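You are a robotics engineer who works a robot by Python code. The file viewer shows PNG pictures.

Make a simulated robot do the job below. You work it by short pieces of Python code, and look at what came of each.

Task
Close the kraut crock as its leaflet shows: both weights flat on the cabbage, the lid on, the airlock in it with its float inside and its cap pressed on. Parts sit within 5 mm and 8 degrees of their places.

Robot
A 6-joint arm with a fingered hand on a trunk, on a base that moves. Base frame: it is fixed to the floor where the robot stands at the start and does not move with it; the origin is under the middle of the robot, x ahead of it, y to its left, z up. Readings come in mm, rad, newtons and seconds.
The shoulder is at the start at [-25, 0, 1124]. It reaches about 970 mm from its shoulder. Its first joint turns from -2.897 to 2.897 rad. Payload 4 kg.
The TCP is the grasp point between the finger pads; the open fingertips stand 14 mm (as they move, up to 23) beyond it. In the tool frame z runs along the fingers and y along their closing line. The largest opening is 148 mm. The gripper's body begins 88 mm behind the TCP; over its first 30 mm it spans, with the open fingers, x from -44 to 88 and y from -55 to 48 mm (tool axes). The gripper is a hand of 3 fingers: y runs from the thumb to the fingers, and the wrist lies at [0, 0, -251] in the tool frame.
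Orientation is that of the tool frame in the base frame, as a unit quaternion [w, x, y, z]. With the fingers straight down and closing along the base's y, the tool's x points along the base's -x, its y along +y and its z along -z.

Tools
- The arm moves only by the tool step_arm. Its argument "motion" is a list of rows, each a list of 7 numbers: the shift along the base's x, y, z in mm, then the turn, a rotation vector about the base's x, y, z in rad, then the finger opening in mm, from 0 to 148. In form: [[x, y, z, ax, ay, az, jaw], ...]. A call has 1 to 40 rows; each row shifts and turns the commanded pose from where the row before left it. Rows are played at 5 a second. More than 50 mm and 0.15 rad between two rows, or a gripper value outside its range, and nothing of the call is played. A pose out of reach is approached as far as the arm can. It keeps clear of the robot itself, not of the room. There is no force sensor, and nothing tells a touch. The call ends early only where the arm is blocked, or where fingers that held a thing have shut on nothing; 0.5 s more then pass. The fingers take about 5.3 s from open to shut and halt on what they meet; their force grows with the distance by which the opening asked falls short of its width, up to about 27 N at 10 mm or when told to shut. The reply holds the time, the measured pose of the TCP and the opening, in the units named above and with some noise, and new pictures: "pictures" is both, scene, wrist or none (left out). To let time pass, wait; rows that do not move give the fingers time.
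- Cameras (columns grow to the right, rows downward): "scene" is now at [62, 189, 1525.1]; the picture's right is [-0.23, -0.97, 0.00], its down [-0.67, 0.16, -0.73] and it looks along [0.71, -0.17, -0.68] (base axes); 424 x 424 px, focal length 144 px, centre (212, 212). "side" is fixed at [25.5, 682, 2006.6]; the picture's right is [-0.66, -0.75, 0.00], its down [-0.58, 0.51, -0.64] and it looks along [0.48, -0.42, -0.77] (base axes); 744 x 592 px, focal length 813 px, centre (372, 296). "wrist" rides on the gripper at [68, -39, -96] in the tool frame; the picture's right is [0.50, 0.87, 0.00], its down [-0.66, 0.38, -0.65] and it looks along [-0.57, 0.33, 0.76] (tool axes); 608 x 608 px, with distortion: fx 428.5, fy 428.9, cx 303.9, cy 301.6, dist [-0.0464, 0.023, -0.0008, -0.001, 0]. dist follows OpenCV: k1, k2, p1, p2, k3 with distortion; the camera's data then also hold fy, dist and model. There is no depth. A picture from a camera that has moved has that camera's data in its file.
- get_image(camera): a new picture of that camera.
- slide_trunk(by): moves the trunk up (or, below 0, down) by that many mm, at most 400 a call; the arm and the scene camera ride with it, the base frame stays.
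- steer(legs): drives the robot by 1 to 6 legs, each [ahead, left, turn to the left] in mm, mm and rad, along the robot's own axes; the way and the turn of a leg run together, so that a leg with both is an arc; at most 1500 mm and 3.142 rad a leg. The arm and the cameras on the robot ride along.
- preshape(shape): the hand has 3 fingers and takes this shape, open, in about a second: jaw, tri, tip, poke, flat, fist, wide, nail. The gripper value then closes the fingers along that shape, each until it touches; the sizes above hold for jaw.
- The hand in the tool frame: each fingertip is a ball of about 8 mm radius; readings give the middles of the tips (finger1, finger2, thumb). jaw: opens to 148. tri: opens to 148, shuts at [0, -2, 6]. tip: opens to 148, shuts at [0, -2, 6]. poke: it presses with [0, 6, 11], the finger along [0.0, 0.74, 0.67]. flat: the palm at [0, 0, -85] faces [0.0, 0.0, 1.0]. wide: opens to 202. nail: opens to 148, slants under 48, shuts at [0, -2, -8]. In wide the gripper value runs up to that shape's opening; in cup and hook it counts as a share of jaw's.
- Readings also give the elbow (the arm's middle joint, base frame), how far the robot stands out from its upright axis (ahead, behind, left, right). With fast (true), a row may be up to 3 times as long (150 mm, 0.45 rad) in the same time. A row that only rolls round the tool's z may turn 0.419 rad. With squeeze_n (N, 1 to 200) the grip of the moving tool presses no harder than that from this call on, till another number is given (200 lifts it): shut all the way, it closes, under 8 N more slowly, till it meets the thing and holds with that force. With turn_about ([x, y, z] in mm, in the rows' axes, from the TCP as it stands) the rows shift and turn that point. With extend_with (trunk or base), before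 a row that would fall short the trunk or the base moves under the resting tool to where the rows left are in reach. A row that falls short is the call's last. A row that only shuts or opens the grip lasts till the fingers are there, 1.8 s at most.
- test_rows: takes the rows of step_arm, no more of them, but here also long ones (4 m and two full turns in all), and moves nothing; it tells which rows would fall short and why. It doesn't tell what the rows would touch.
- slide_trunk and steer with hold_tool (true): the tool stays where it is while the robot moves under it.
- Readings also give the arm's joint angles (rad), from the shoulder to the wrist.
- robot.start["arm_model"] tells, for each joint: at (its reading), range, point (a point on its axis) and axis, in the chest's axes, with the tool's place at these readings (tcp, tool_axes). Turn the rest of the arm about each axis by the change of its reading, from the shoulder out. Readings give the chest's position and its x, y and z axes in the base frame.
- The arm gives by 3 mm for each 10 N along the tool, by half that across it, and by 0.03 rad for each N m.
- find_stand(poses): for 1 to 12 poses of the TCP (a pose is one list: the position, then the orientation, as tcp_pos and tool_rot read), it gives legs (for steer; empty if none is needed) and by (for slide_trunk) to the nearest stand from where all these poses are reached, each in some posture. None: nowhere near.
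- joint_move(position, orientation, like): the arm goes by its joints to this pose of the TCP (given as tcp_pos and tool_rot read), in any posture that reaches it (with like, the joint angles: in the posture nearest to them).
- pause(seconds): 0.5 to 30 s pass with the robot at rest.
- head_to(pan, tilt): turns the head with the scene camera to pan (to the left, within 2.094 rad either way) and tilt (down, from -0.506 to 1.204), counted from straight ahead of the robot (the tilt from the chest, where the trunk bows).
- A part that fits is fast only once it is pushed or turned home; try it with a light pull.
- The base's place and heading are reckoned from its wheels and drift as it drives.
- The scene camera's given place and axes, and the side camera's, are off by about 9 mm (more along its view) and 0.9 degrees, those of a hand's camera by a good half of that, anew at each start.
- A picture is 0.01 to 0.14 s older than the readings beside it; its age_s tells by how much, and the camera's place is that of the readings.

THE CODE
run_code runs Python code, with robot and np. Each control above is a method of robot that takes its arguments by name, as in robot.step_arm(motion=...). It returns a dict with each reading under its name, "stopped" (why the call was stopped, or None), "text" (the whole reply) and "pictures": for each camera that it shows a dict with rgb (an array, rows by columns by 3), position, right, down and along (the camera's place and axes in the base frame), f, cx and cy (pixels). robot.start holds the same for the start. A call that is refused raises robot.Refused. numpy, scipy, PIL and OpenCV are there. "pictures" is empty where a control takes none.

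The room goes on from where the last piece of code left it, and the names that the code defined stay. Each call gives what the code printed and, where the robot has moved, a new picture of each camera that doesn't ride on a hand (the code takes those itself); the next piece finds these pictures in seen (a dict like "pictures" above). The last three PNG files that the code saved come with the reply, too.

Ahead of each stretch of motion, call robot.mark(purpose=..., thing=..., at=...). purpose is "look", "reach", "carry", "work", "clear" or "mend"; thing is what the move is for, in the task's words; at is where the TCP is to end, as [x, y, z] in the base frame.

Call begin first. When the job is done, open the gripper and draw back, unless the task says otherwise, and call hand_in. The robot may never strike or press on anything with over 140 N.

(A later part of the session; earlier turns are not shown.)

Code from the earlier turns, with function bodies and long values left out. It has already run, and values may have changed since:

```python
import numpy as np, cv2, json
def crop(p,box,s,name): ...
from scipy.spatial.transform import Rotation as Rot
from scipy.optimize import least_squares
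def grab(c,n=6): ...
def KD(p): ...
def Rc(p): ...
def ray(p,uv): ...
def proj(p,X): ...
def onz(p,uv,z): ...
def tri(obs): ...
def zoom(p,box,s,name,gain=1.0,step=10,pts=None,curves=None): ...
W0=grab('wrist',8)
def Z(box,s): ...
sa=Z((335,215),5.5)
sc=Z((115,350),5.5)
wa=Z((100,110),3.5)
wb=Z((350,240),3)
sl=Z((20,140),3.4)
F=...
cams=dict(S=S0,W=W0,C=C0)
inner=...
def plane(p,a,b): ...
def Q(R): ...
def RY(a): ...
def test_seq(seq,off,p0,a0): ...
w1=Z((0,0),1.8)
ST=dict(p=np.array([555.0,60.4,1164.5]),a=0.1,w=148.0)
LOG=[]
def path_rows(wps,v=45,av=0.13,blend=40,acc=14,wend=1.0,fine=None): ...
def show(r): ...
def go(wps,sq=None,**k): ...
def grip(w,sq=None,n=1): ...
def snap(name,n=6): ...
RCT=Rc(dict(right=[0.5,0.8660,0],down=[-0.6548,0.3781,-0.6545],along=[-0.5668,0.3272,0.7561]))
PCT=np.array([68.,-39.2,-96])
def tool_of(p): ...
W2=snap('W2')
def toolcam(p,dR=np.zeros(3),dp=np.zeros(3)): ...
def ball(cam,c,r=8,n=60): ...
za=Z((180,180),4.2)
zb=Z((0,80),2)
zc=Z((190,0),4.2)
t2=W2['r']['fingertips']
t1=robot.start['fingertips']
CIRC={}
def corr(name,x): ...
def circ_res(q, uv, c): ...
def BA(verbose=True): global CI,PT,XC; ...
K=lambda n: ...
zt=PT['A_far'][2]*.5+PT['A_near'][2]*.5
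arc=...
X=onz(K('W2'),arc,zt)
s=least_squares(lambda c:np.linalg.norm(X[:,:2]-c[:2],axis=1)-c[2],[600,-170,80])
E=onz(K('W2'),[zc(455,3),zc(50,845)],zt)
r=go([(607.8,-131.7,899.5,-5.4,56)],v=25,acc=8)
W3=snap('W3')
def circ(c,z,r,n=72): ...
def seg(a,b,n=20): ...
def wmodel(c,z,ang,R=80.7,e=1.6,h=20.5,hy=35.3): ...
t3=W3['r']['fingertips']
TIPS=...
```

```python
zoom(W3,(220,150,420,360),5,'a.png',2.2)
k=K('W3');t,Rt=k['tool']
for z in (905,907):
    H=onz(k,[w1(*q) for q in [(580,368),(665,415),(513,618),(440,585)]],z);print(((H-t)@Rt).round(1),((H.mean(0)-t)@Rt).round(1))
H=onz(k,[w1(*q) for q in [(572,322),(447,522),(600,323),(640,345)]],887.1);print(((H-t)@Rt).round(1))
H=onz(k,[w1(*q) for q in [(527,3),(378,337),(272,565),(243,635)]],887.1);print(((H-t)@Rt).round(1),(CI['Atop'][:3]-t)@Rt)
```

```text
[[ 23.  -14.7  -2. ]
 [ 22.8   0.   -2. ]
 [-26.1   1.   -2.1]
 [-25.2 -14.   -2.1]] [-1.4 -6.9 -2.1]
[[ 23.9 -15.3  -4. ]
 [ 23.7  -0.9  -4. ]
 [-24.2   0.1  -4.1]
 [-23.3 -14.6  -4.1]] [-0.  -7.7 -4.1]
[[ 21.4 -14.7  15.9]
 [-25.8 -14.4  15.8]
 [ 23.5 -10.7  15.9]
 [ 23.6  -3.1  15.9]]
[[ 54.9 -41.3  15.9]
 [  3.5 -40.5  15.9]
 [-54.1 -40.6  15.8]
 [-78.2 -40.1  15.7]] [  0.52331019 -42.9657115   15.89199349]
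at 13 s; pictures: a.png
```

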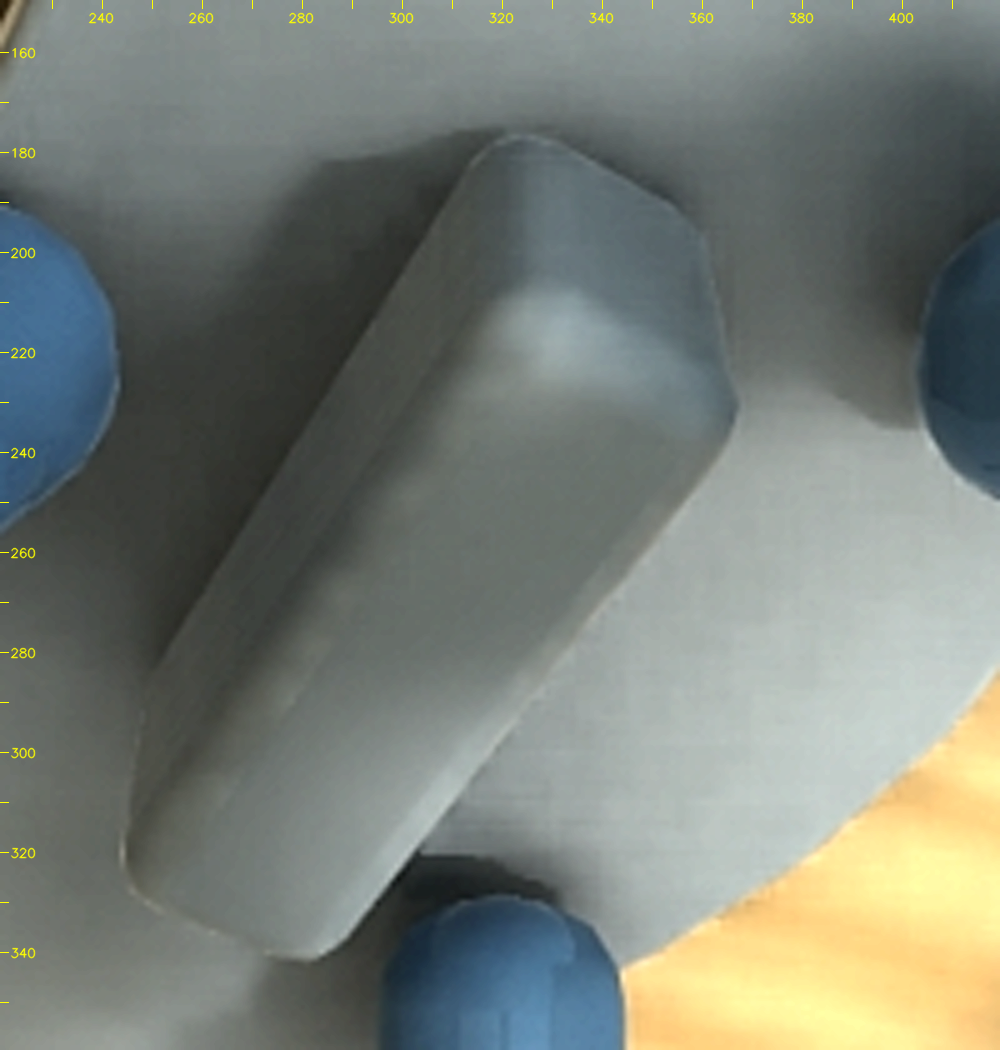

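```python
def rows_do(rows,sq=None):
    kw={} if sq is None else dict(squeeze_n=sq)
    rows=[[float(x) for x in q] for q in rows]
    r=robot.step_arm(motion=rows,**kw);A=np.array(rows)
    ST.update(p=ST['p']+A[:,:3].sum(0),a=ST['a']+float(np.degrees(A[:,5].sum())),w=float(A[-1,6]))
    if r['stopped']: print(r['text'])
    LOG.append((dict(ST),r));show(r);return r
r=rows_do([[-0.2,-2.2,4.3,0,0,0,48],[0,0,0,0,0,0,0]],sq=20)
W4=snap('W4');zoom(W4,(0,0,608,608),1.8,'a.png',1.6,step=20)
```

```text
t 14.5 tcp [608.8, -133.6, 906.3] cmd [ 607.6 -133.9  903.8] -5.4 rot err [-0.23  0.01  0.01] w 28.5 tips [[7.4, 7.3, 0.5], [-7.1, 7.4, -0.5], [-0.5, -19.4, 3.9]] stopped None
W4 tcp from cam [ 606.5 -134.3  904.6]
at 15 s; pictures: scene, side, a.png
```

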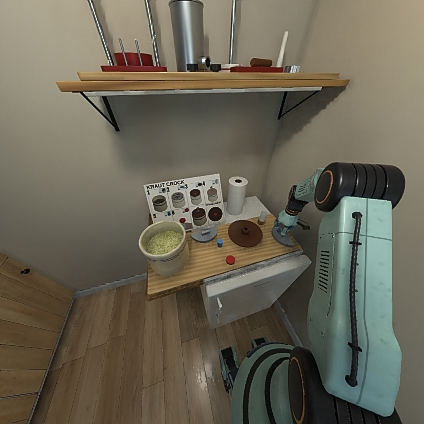

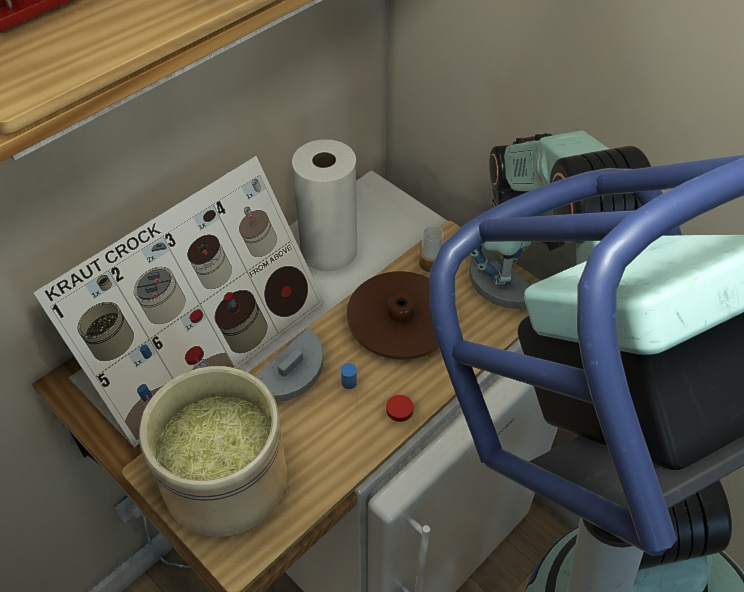

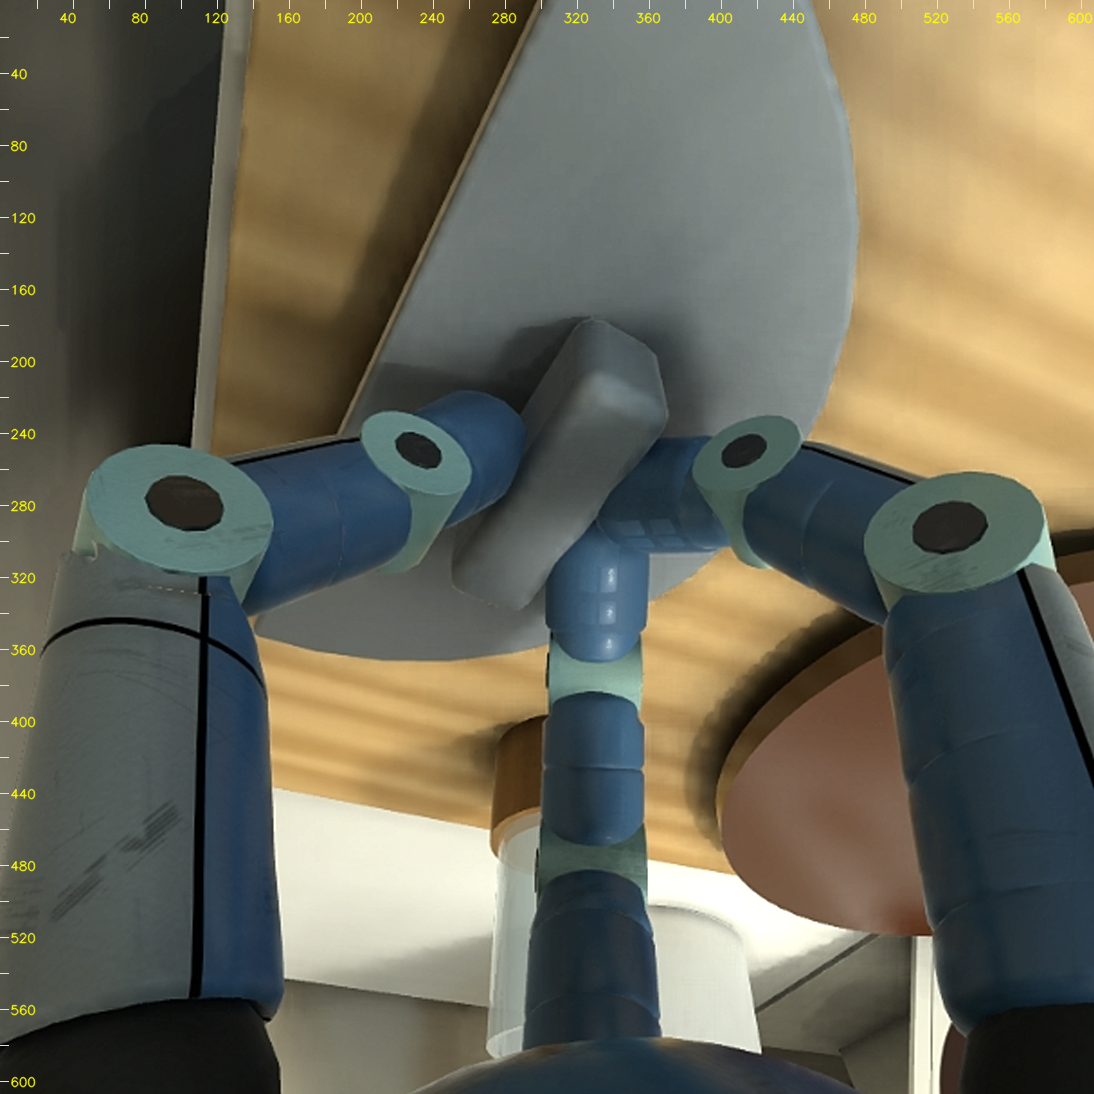

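```python
tc=toolcam(W0,XC['m'][3:],XC['m'][:3])
k=K('W4')
zoom(W4,(200,150,440,380),4.5,'a.png',2.2,curves=[ball(tc,c) for c in r['fingertips']]+[proj(k,wmodel(CI['Atop'],887.1,-5.4,R=79.1,e=2.3,h=20,hy=35.4))])
print(k['tool'][0])
print(robot.test_rows(motion=[[0,0,0,0,0,0,0]])['text'])
```

```text
[ 606.50559267 -134.33237849  904.61060443]
every row is in reach
fingertips at the last pose, as now bent (base frame): [[602.0, -126.0, 903.0], [615.0, -127.0, 903.0], [606.0, -153.0, 899.0]]
at 15 s; pictures: scene, side, a.png
```

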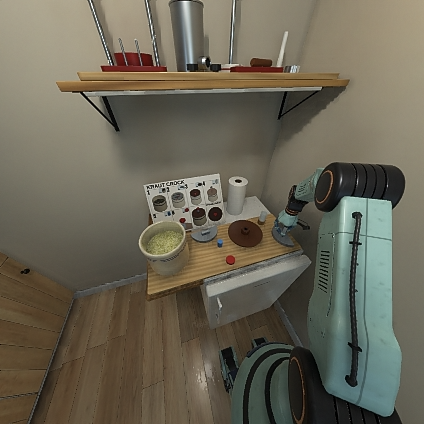

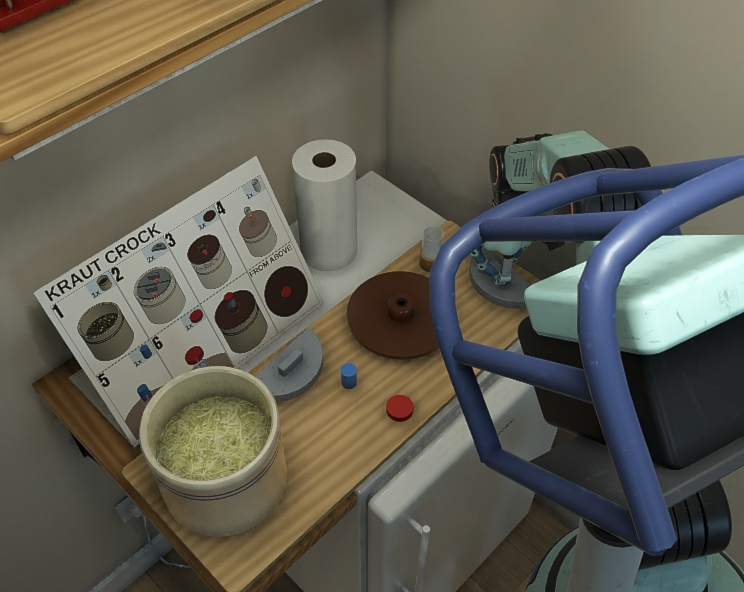

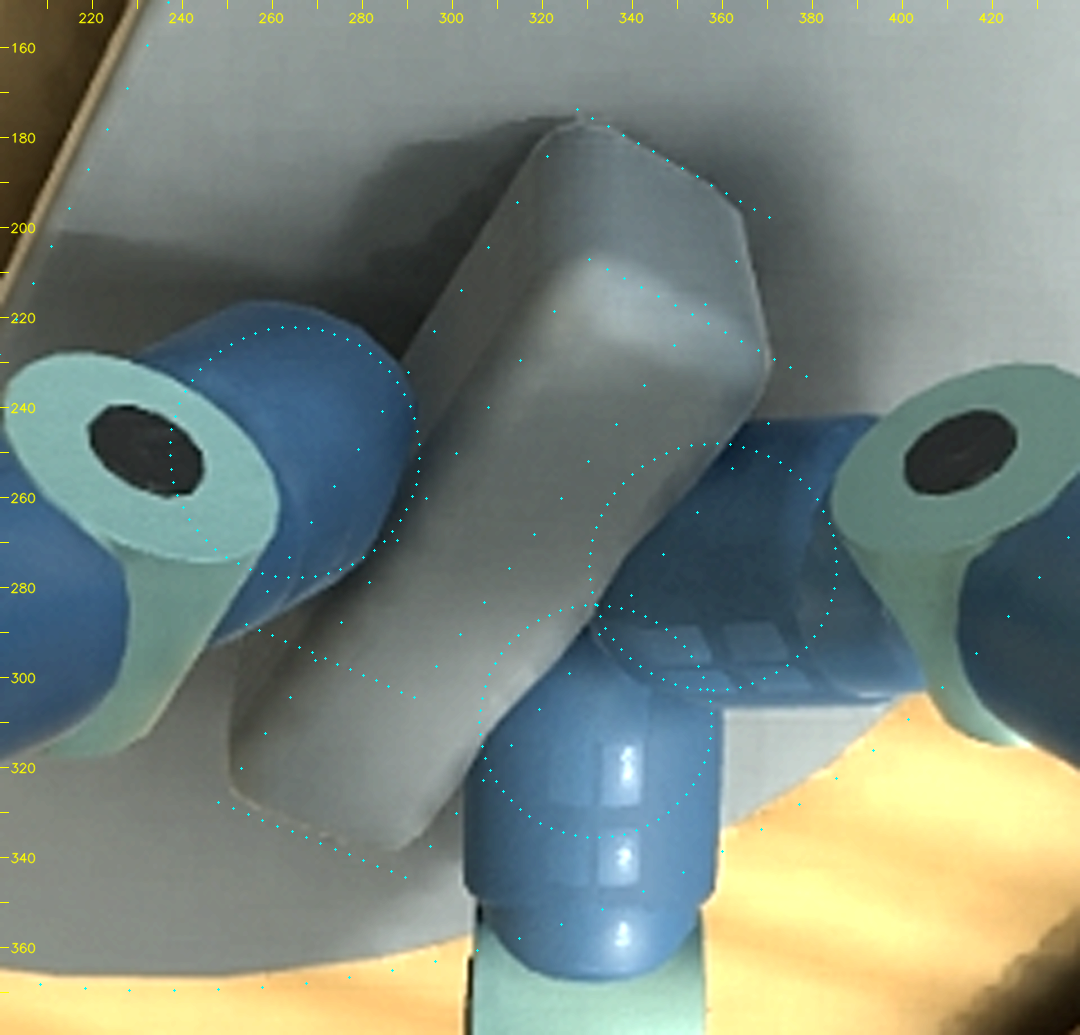

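```python
robot.mark(purpose='carry',thing='first weight',at=[658,472,990])
p=ST['p'];r=go([(p[0],p[1],p[2]+22,-5.4,0)],v=10,acc=4)
W5=snap('W5');zoom(W5,(0,0,608,608),1.8,'a.png',1.6,step=20)
```

```text
t 16.0 tcp [608.6, -133.3, 926.8] cmd [ 607.6 -133.9  925.8] -5.4 rot err [-0.11  0.12  0.01] w 26.5 tips [[6.8, 7.3, 0.2], [-5.8, 7.0, 0.0], [0.0, -20.1, 4.2]] stopped None
W5 tcp from cam [ 607.6 -133.9  925.3]
at 16 s; pictures: scene, side, a.png
```

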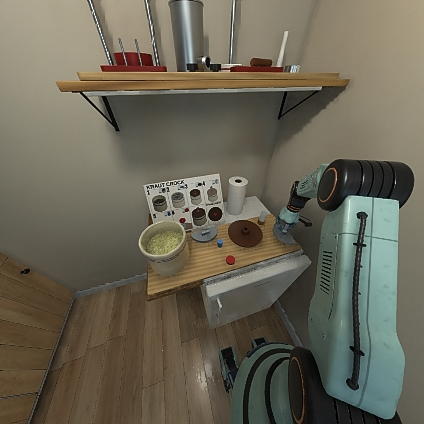

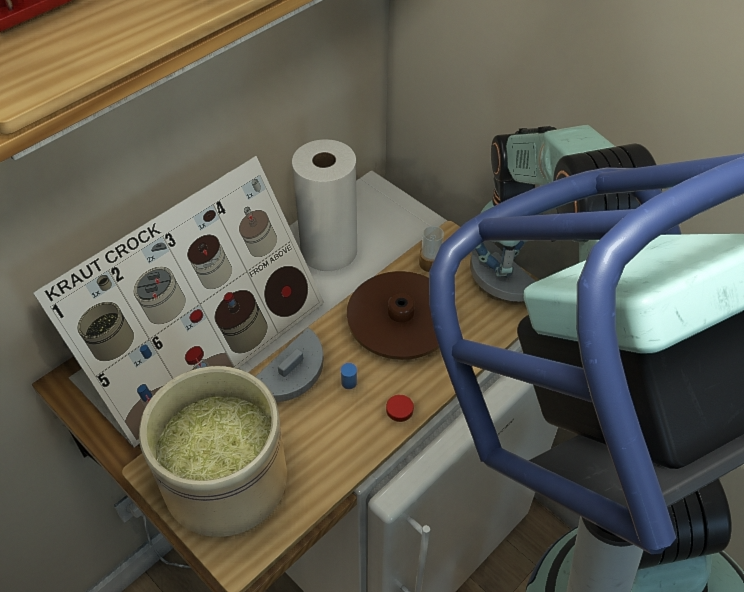

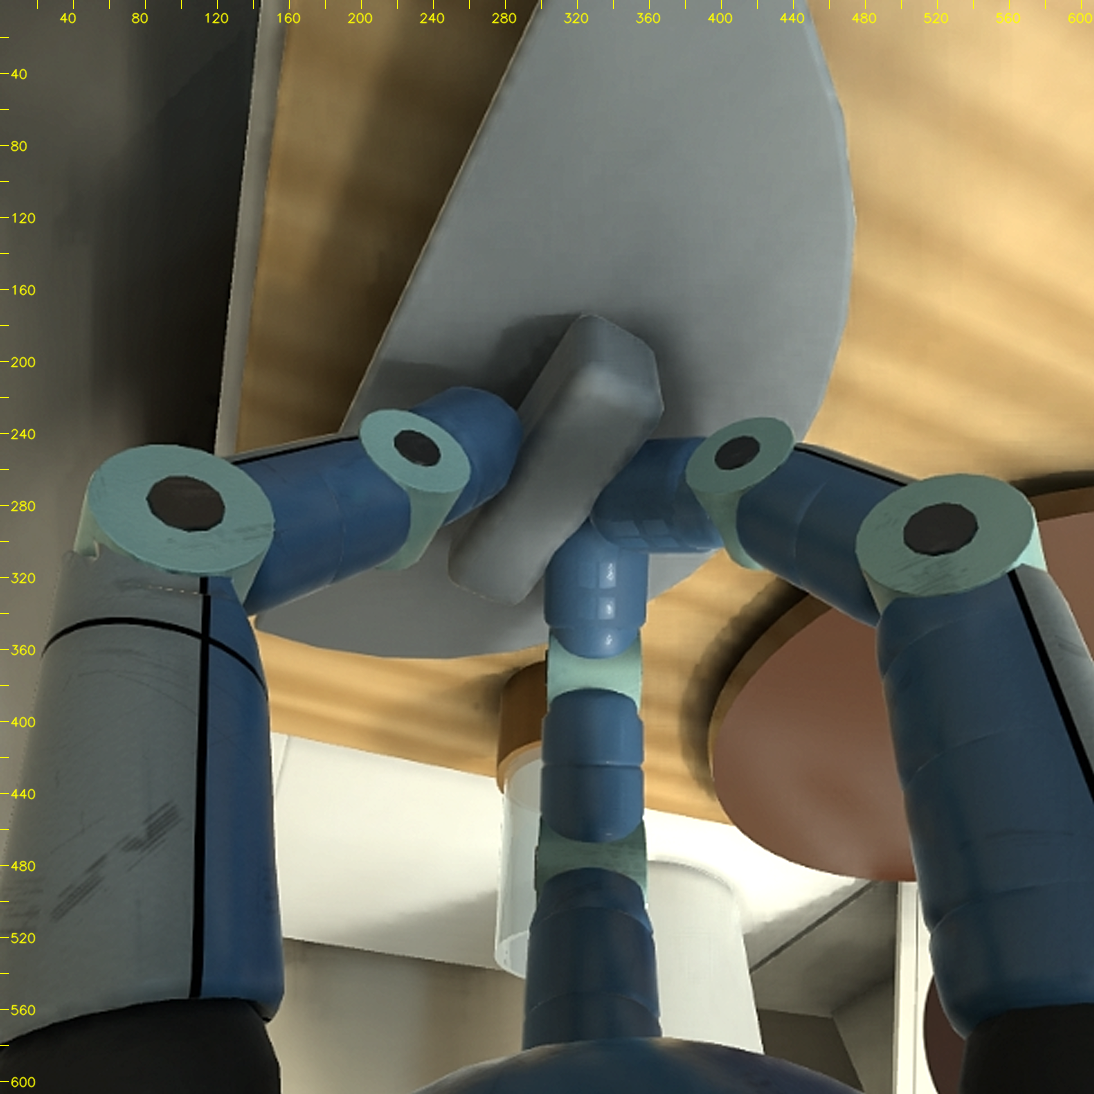

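```python
CIRC['stripeU']=dict(c=[617,465,990,94],obs=dict(W1=[w1(*q) for q in [(1066,617),(1030,642),(1000,675),(980,712)]],S=[sc(*q) for q in [(290,755),(350,785),(420,802),(500,807),(600,795),(700,762),(790,695),(850,620)]],W=[wb(*q) for q in [(650,656),(615,677),(585,707)]]))
CIRC['stripeL']=dict(c=[617,465,982,94],obs=dict(W1=[w1(*q) for q in [(1075,586),(1035,612),(1000,643),(978,680)]],S=[sc(*q) for q in [(300,772),(360,803),(430,821),(500,826),(600,815),(700,782),(790,716),(860,630)]],W=[wb(*q) for q in [(658,621),(620,642),(585,670)]]))
BA(False)
def fitc(k,uv,z,c0=None):
    X=onz(k,uv,z);s=least_squares(lambda c:np.linalg.norm(X[:,:2]-c[:2],axis=1)-c[2],c0 if c0 is not None else np.r_[X[:,:2].mean(0),30],loss='soft_l1',f_scale=.5);return s.x.round(2),float(np.std(s.fun).round(2))
for z in (1010,1020,1030): print(z,fitc(K('S'),inner,z))
cab=[sc(*q) for q in [(228,590),(235,510),(275,420),(350,340),(450,280),(560,256),(670,265),(770,302),(840,360)]]
for z in (950,960,970): print('cab',z,fitc(K('S'),cab,z,[617,465,85]))
```

```text
mount [-1.95 -4.91 -3.56] [ 0.25 -0.17  0.07] sd [0.57 0.59 0.72] [0.2  0.2  0.21] side [-3.9  2.6 -1.5] [-0.55  0.04  0.16] base [3.163e+00 1.207e+00 1.000e-03]
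big: []
Atop [ 603.8 -174.5  887.1   79.1] [0.9 0.8 1.3 0.6]
stripeU [ 604.6  466.6 1001.8   94.8] [2.1 2.6 2.1 1. ]
stripeL [604.4 466.1 989.9  94. ] [2.1 2.6 2.2 1.1]
1010 (array([616.89, 460.98,  87.49]), 0.66)
1020 (array([610.91, 463.23,  86.61]), 0.66)
1030 (array([604.93, 465.48,  85.73]), 0.65)
cab 950 (array([614.39, 461.81,  87.1 ]), 0.59)
cab 960 (array([608.77, 463.92,  86.28]), 0.58)
cab 970 (array([603.15, 466.03,  85.45]), 0.58)
at 16 s; pictures: none, as the robot has not moved
```

```python
robot.mark(purpose='carry',thing='first weight',at=[649,470,999])
r=go([(606,-125,1010,-8,0),(628,230,1098,-58,0),(649,470,1090,-85,0)],v=34,acc=7,blend=80)
W6=snap('W6');S6=grab('side',6);zoom(W6,(0,0,608,608),1.8,'a.png',1.3,step=20);zoom(S6,(90,270,330,550),4,'b.png',1.3,step=20)
```

```text
t 21.4 tcp [649.7, 470.4, 1088.7] cmd [ 649.  470. 1090.] -85.0 rot err [-0.08  0.08  0.11] w 25.1 tips [[5.6, 6.9, 0.8], [-6.1, 7.2, 0.6], [-0.9, -19.0, 5.0]] stopped None
W6 tcp from cam [ 648.8  468.8 1089.1]
at 21 s; pictures: scene, side, a.png, b.png
```

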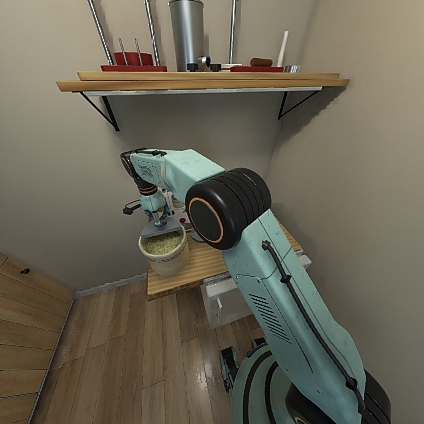

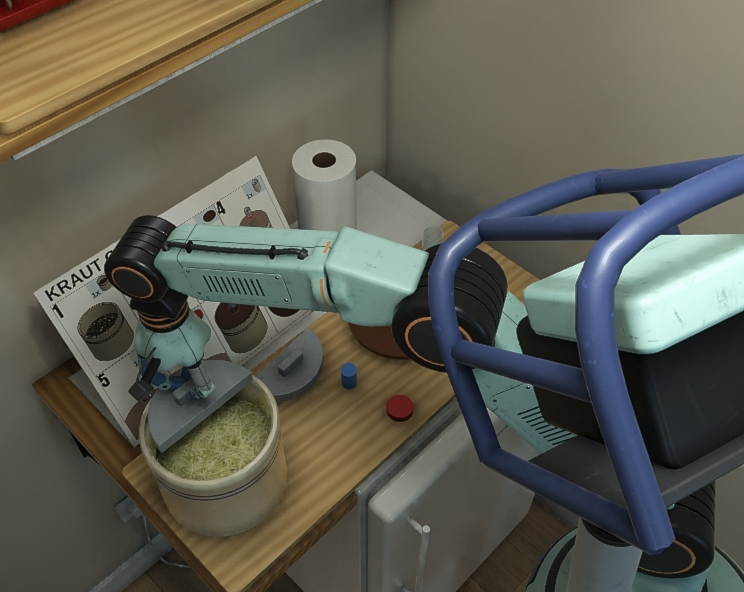

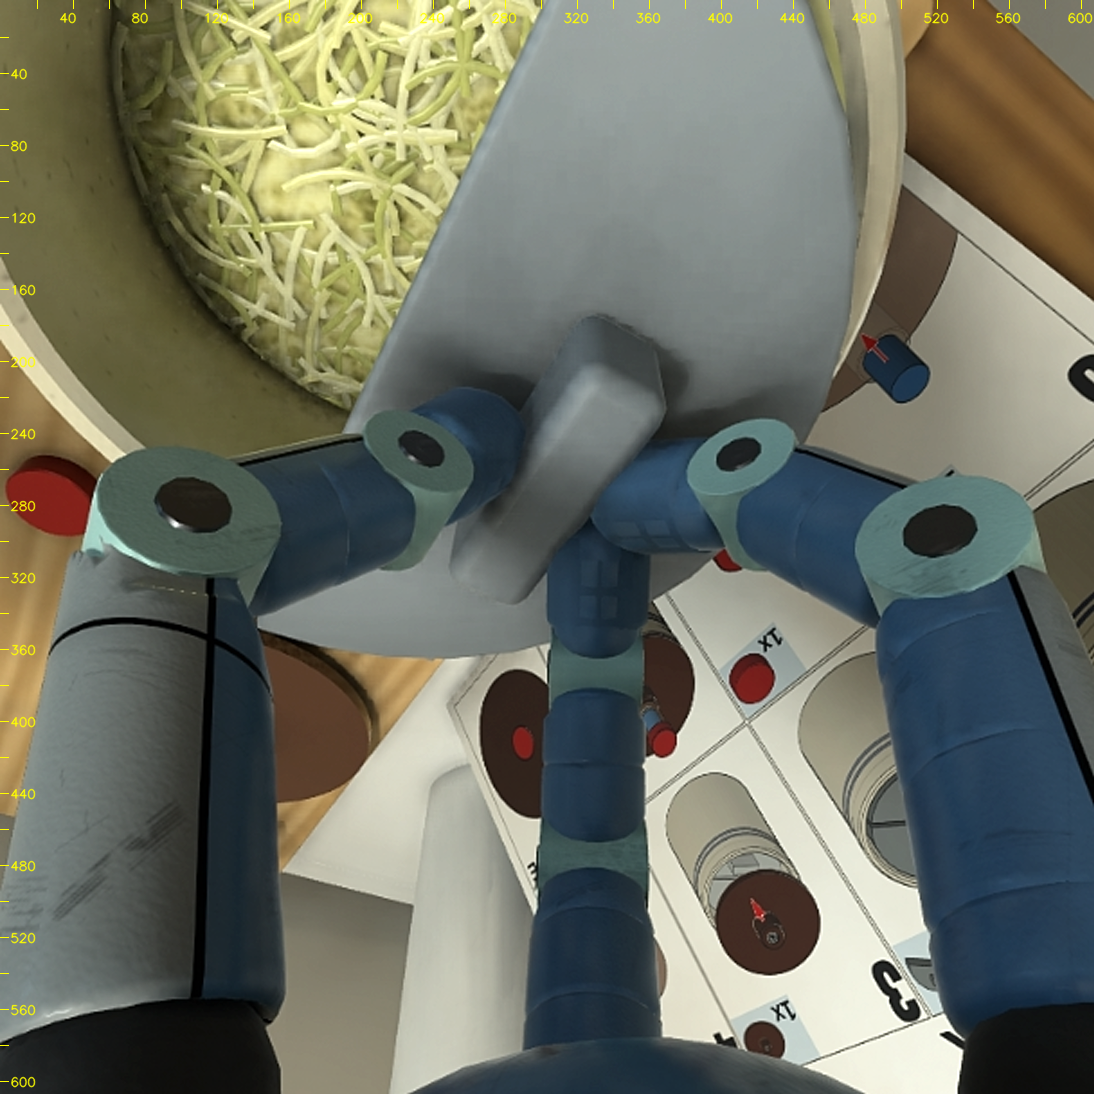

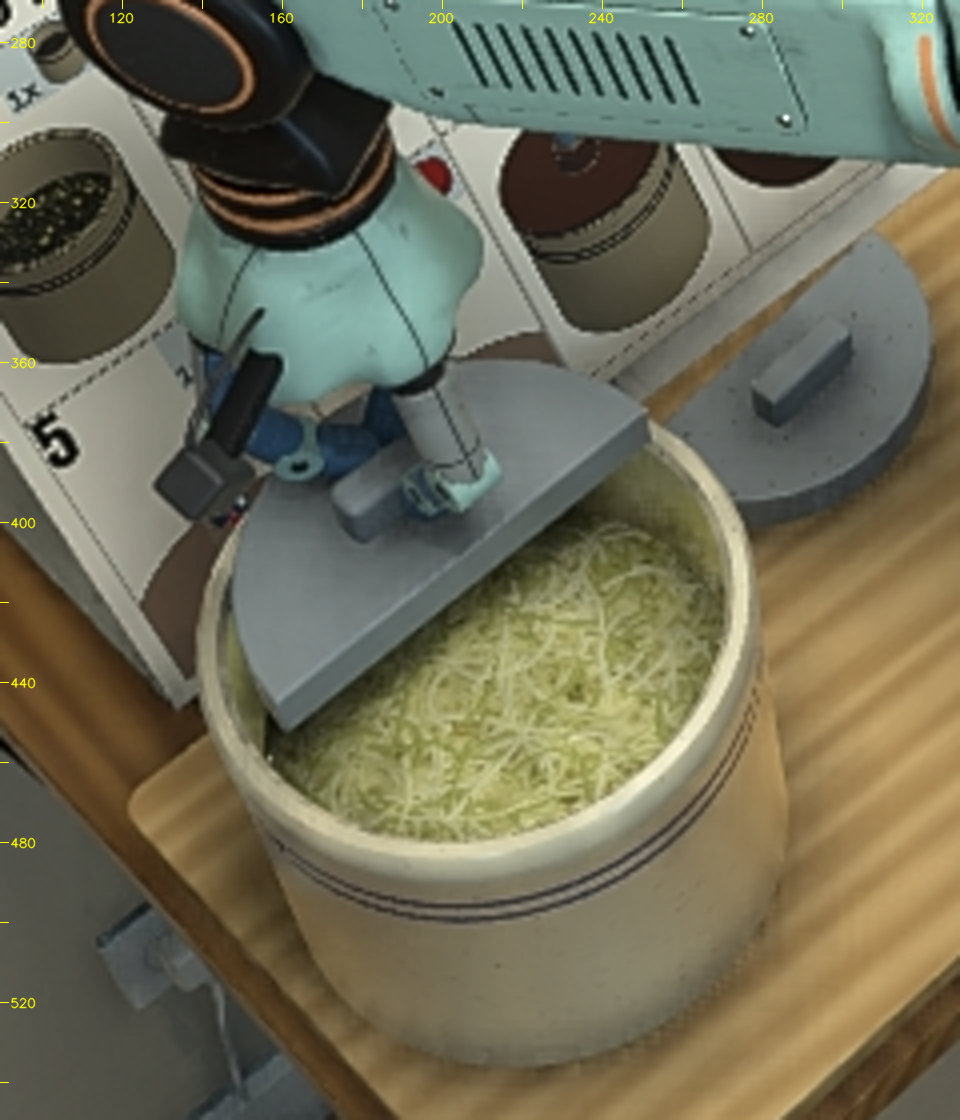

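```python
s6=Z((90,270),4)
F['reddot']['W6']=w1(523,742);F['leaf_br']['W6']=w1(446,703);F['inner_br']['W6']=w1(455,708)
F['capicon']=dict(W6=w1(752,678),S=sl(599,598),W1=w1(724,768),W=wb(233,765))
CIRC['rim']=dict(c=[605,466,1030,85.7],obs=dict(S=inner,W6=[w1(*q) for q in [(3,252),(40,325),(85,392),(140,448),(858,5),(866,80),(868,160),(862,230)]]))
CIRC['cab']=dict(c=[605,466,967,85.7],obs=dict(S=cab,W6=[w1(*q) for q in [(113,5),(116,100),(140,190),(185,275),(245,345),(320,400)]]))
CIRC['heldA']=dict(c=[607,466,1072,79],obs=dict(S=[s6(*q) for q in [(268,685),(243,637),(233,585),(240,530),(258,485),(470,361),(530,360),(585,372),(632,398)]],W6=[w1(*q) for q in [(806,3),(830,60),(847,120),(857,215),(852,300),(836,370),(818,420),(700,571),(665,591),(540,644),(440,657),(380,655),(300,640)]]))
F['heldAc']=dict(S=s6(648,411),W6=w1(255,623))
BA(False);print(PT['heldAc'])
print({k:(v[:3].round(1),np.degrees(v[3:]).round(2)) for k,v in XC['e'].items()})
zz=CI['heldA'][2]
print(onz(K('S'),[s6(275,697),s6(648,411)],zz),onz(K('W6'),[w1(540,3),w1(345,430)],zz))
for th in (14,16): print(th,onz(K('S'),[s6(287,731),s6(652,442)],zz-th))
cv=lambda k,n:proj(K(k),circ(CI[n],CI[n][2],CI[n][3],150))
zoom(W6,(0,0,608,400),2,'a.png',1.3,step=20,curves=[cv('W6',n) for n in ('rim','cab','heldA')])
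```

```text
mount [-1.9  -5.03 -3.25] [ 0.1  -0.2   0.21] sd [0.5  0.47 0.64] [0.15 0.15 0.12] side [4.1 9.5 5.2] [-0.53  0.27 -0.24] base [ 3.066  1.923 -0.   ]
big: [('rim:S', np.float64(3.2)), ('rim:W6', np.float64(3.4)), ('heldA:S', np.float64(2.4))]
Atop [ 603.8 -174.3  886.8   79.1] [0.7 0.7 1.1 0.5]
stripeU [ 608.7  469.3 1001.    94. ] [1.2 1.  1.7 0.9]
stripeL [608.5 468.7 989.   93.2] [1.2 1.  1.8 1.1]
rim [ 610.3  469.3 1033.3   86.9] [0.9 0.8 1.3 0.5]
cab [609.3 467.4 967.3  86. ] [0.9 0.9 2.5 1. ]
heldA [ 608.5  464.3 1068.5   79.4] [0.8 0.9 1.5 0.8]
[ 616.83987725  386.50647626 1068.09902509]
{'W': (array([0.1, 0. , 0.3]), array([ 0.02, -0.08, -0.02])), 'W1': (array([ 0.4, -0.3,  0.1]), array([-0.02, -0.04, -0.03])), 'W2': (array([ 0. , -0.4, -0. ]), array([-0.02,  0.01, -0.07])), 'W3': (array([-0.2,  0.7, -0.2]), array([ 0.04,  0.03, -0.01])), 'W6': (array([-0.4, -0. , -0.2]), array([0.04, 0.  , 0.08]))}
[[ 605.24213051  544.45584296 1068.48142633]
 [ 617.1366055   386.34727173 1068.48142633]] [[ 603.98332603  520.31603796 1068.48142633]
 [ 611.47836427  446.33535348 1068.48142633]]
14 [[ 600.33899405  546.04184071 1054.48142633]
 [ 614.25716246  388.49185385 1054.48142633]]
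16 [[ 601.53136582  545.73796097 1052.48142633]
 [ 615.47861288  387.85881156 1052.48142633]]
at 21 s; pictures: a.png
```

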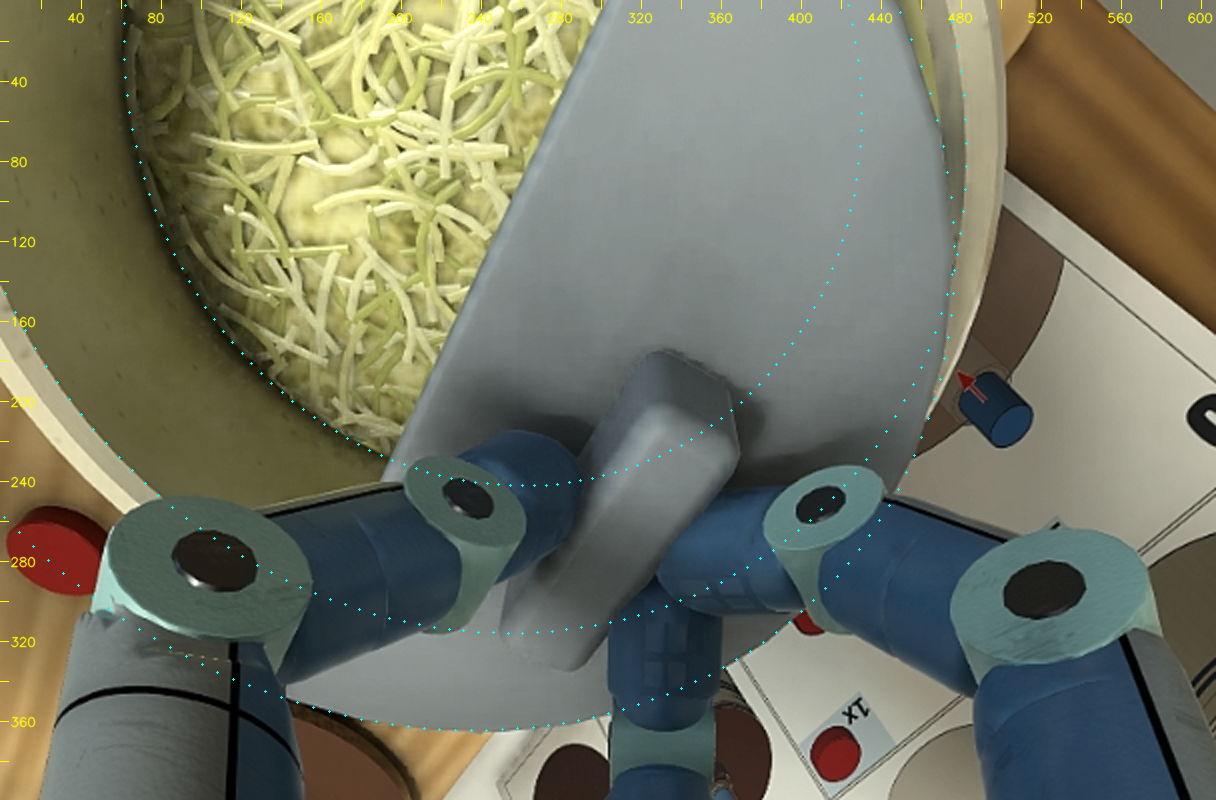

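```python
tc=toolcam(W0,XC['m'][3:],XC['m'][:3])
def onx(uv,x):
    d=ray(tc,uv);return (tc['position']+d*(x-tc['position'][0])/d[0]).round(1)
print('56',onx(w1(83,490),9.5),onx(w1(325,408),9),onx(w1(182,510),9.5));print('shut',onx(w1(194,503),9.5),onx(w1(421,448),9),onx(w1(97,490),9.5))
r=go([(652,473.3,1074,-85,0),(652,473.3,1010,-85,0)],v=14,acc=4,blend=8)
W7=snap('W7');S7=grab('side',6);zoom(W7,(0,0,608,608),1.8,'a.png',1.3,step=20);zoom(S7,(90,300,330,550),4,'b.png',1.3,step=20)
```

```text
56 [  9.5 -60.1 -44.6] [  9.  -43.7 -16.4] [  9.5 -52.1 -42.5]
shut [  9.5 -51.4 -41. ] [  9.  -30.8 -15.7] [  9.5 -59.2 -44. ]
t 23.7 tcp [652.1, 472.6, 1010.8] cmd [ 652.   473.3 1010. ] -85.0 rot err [0.08 0.08 0.11] w 25.0 tips [[5.6, 6.9, 0.8], [-6.1, 7.2, 0.6], [-0.9, -19.0, 5.0]] stopped None
W7 tcp from cam [ 650.5  472.3 1012. ]
at 27 s; pictures: scene, side, a.png, b.png
```

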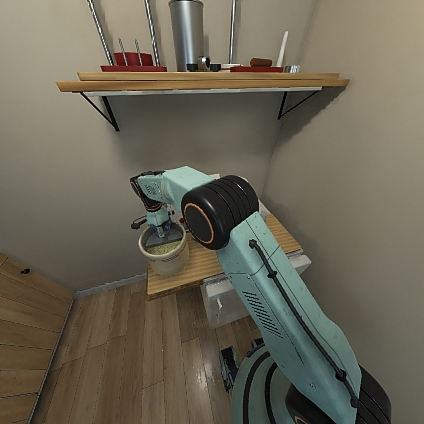

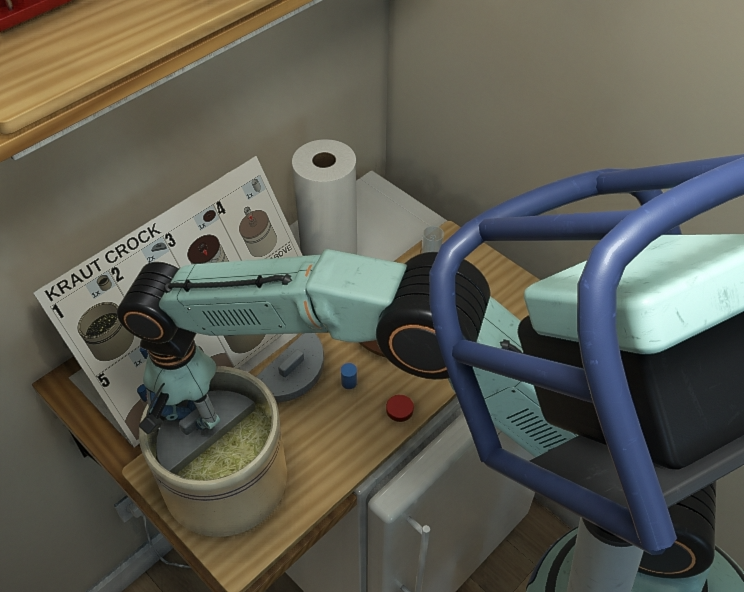

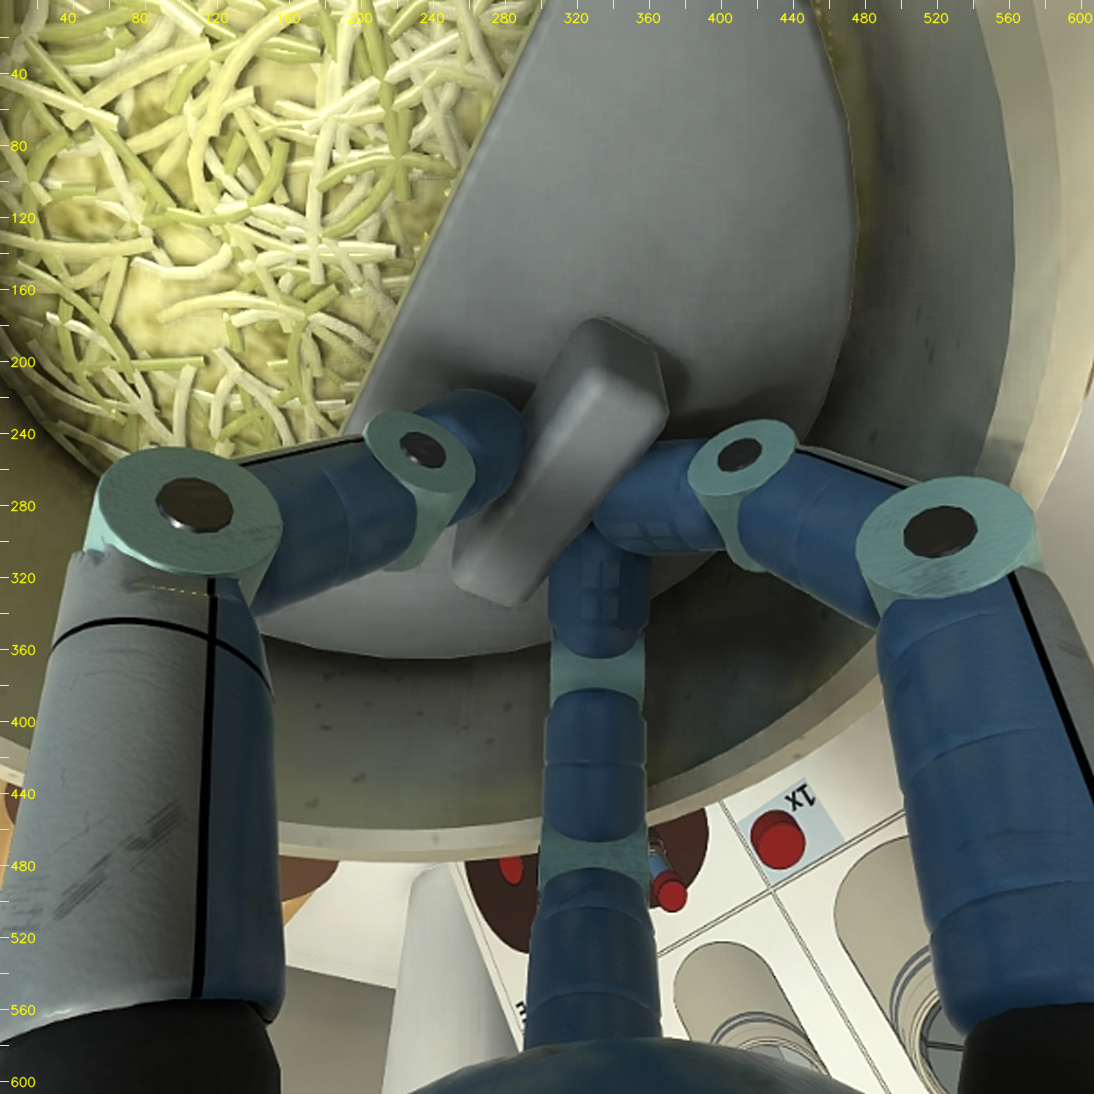

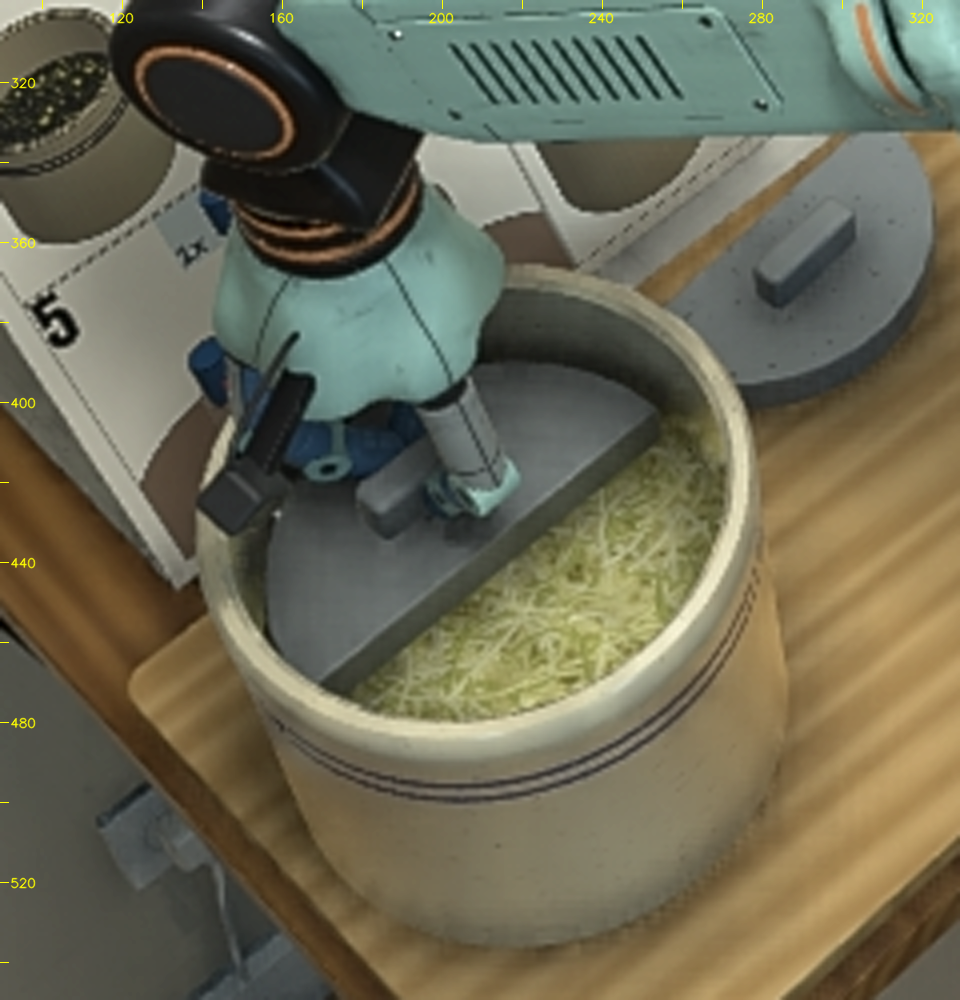

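```python
def match(a,b,ma=None,mb=None,ratio=.7):
    sift=cv2.SIFT_create(contrastThreshold=.02)
    g=lambda p:cv2.cvtColor(p['rgb'],cv2.COLOR_RGB2GRAY)
    ka,da=sift.detectAndCompute(g(cams[a]),ma);kb,db=sift.detectAndCompute(g(cams[b]),mb)
    return [(ka[m.queryIdx].pt,kb[m.trainIdx].pt) for m,n in cv2.BFMatcher().knnMatch(da,db,k=2) if m.distance<ratio*n.distance]
m=np.zeros((608,608),np.uint8);cv2.fillPoly(m,[np.array([(0,0),(285,0),(180,235),(0,235)])],255)
M=match('W6','W7',m,m);T=[tri([(K('W6'),a),(K('W7'),b)]) for a,b in M]
G=[(mm,t) for mm,t in zip(M,T) if t[1][0]<1 and 950<t[0][2]<1000];print(len(M),len(G),np.percentile([t[0][2] for _,t in G],[5,25,50,75,95]))
for i,(mm,t) in enumerate(G[::max(1,len(G)//12)]): F['c%d'%i]=dict(W6=mm[0],W7=mm[1])
F['capicon']['W7']=w1(778,840)
CIRC['rim']['obs']['W7']=[w1(*q) for q in [(978,5),(1000,100),(1012,190),(1015,280),(1006,370),(985,460),(870,665),(800,720),(730,762),(660,792),(530,821),(440,829),(360,828),(285,821),(10,740)]]
CIRC['rim']['obs']['S']=inner[:5]+inner[-3:]
BA(False);print(np.round([PT[k][2] for k in PT if k[0]=='c' and k[1].isdigit()],1))
k=K('W7');print(k['tool'][0])
a7=[w1(*q) for q in [(808,3),(832,60),(849,120),(858,215),(853,300),(837,370),(820,418),(700,573),(665,593),(540,645),(440,658),(380,657),(300,643)]]
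for z in (990,992,994): print(z,fitc(k,a7,z,[610,468,79]))
zoom(W7,(0,0,608,480),2,'a.png',1.6,step=20,curves=[cv('W7',n) for n in ('rim','cab')])
```

```text
87 87 [970.63 971.75 972.9  973.7  977.46]
mount [-1.35 -4.6  -3.21] [ 0.3  -0.44  0.24] sd [0.49 0.47 0.63] [0.15 0.14 0.12] side [0.5 6.2 3.4] [-0.49  0.12 -0.13] base [ 2.479e+00  2.661e+00 -1.000e-03]
big: [('prior', np.float64(2.6)), ('rim:S', np.float64(3.4)), ('rim:W6', np.float64(5.4)), ('rim:W7', np.float64(6.6)), ('heldA:S', np.float64(2.6))]
Atop [ 604.  -174.9  887.4   79.2] [0.7 0.7 1.1 0.5]
stripeU [ 608.1  467.8 1000.9   94.1] [1.1 1.  1.6 0.9]
stripeL [607.9 467.2 988.9  93.3] [1.2 1.  1.7 1. ]
rim [ 610.   467.3 1032.7   86.9] [0.8 0.8 1.1 0.6]
cab [608.6 466.1 967.6  85.9] [0.8 1.  2.5 1. ]
heldA [ 607.6  462.8 1067.6   79.8] [0.8 1.  1.5 0.8]
[970.2 967.6 967.3 970.5 965.4 966.1 960.9 961.1 958.9 959.2 962.9 956.7
 951.2]
[ 651.30405214  473.5786576  1012.53775044]
990 (array([610.27, 467.3 ,  82.11]), 0.27)
992 (array([610.15, 468.43,  80.76]), 0.26)
994 (array([610.03, 469.57,  79.41]), 0.26)
at 27 s; pictures: a.png
```

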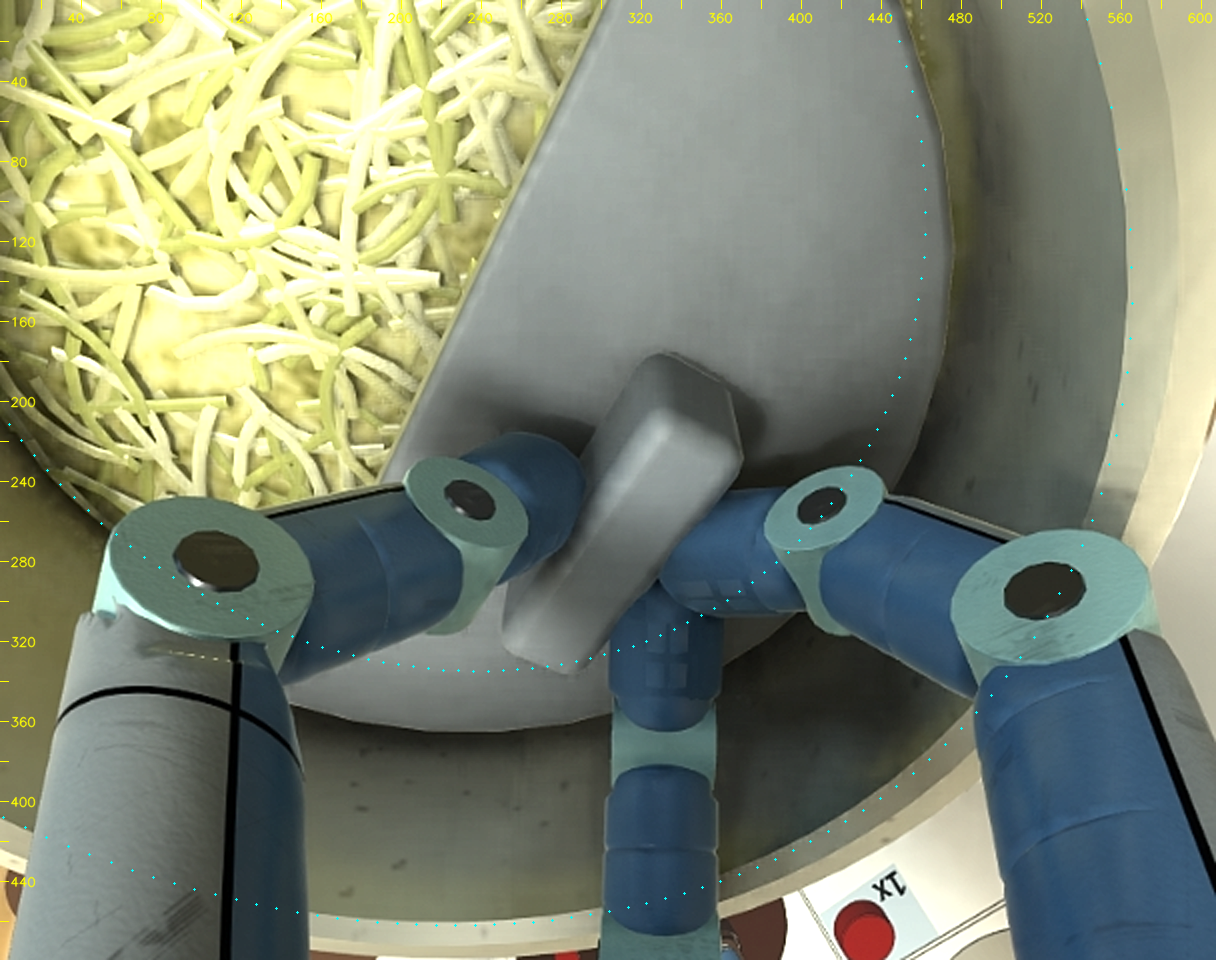

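```python
r=rows_do([[0.3,-0.5,-1.5,0,0,0,0]])
robot.mark(purpose='clear',thing='first weight',at=[652,473,1075])
r=grip(42)
W8=snap('W8');zoom(W8,(0,0,608,608),1.8,'a.png',1.3,step=20)
```

```text
t 27.2 tcp [652.1, 472.6, 1010.5] cmd [ 652.3  472.8 1008.5] -85.0 rot err [0.08 0.08 0.11] w 25.1 tips [[5.6, 6.9, 0.8], [-6.4, 7.8, 0.5], [-0.2, -18.1, 4.1]] stopped None
t 28.6 tcp [649.4, 472.4, 1007.5] cmd [ 652.3  472.8 1008.5] -85.0 rot err [-0.15 -0.17  0.27] w 40.7 tips [[24.9, 13.0, 6.0], [-23.4, 13.5, 5.7], [-0.5, -29.7, 5.8]] stopped None
W8 tcp from cam [ 647.8  472.4 1008.5]
at 31 s; pictures: scene, side, a.png
```

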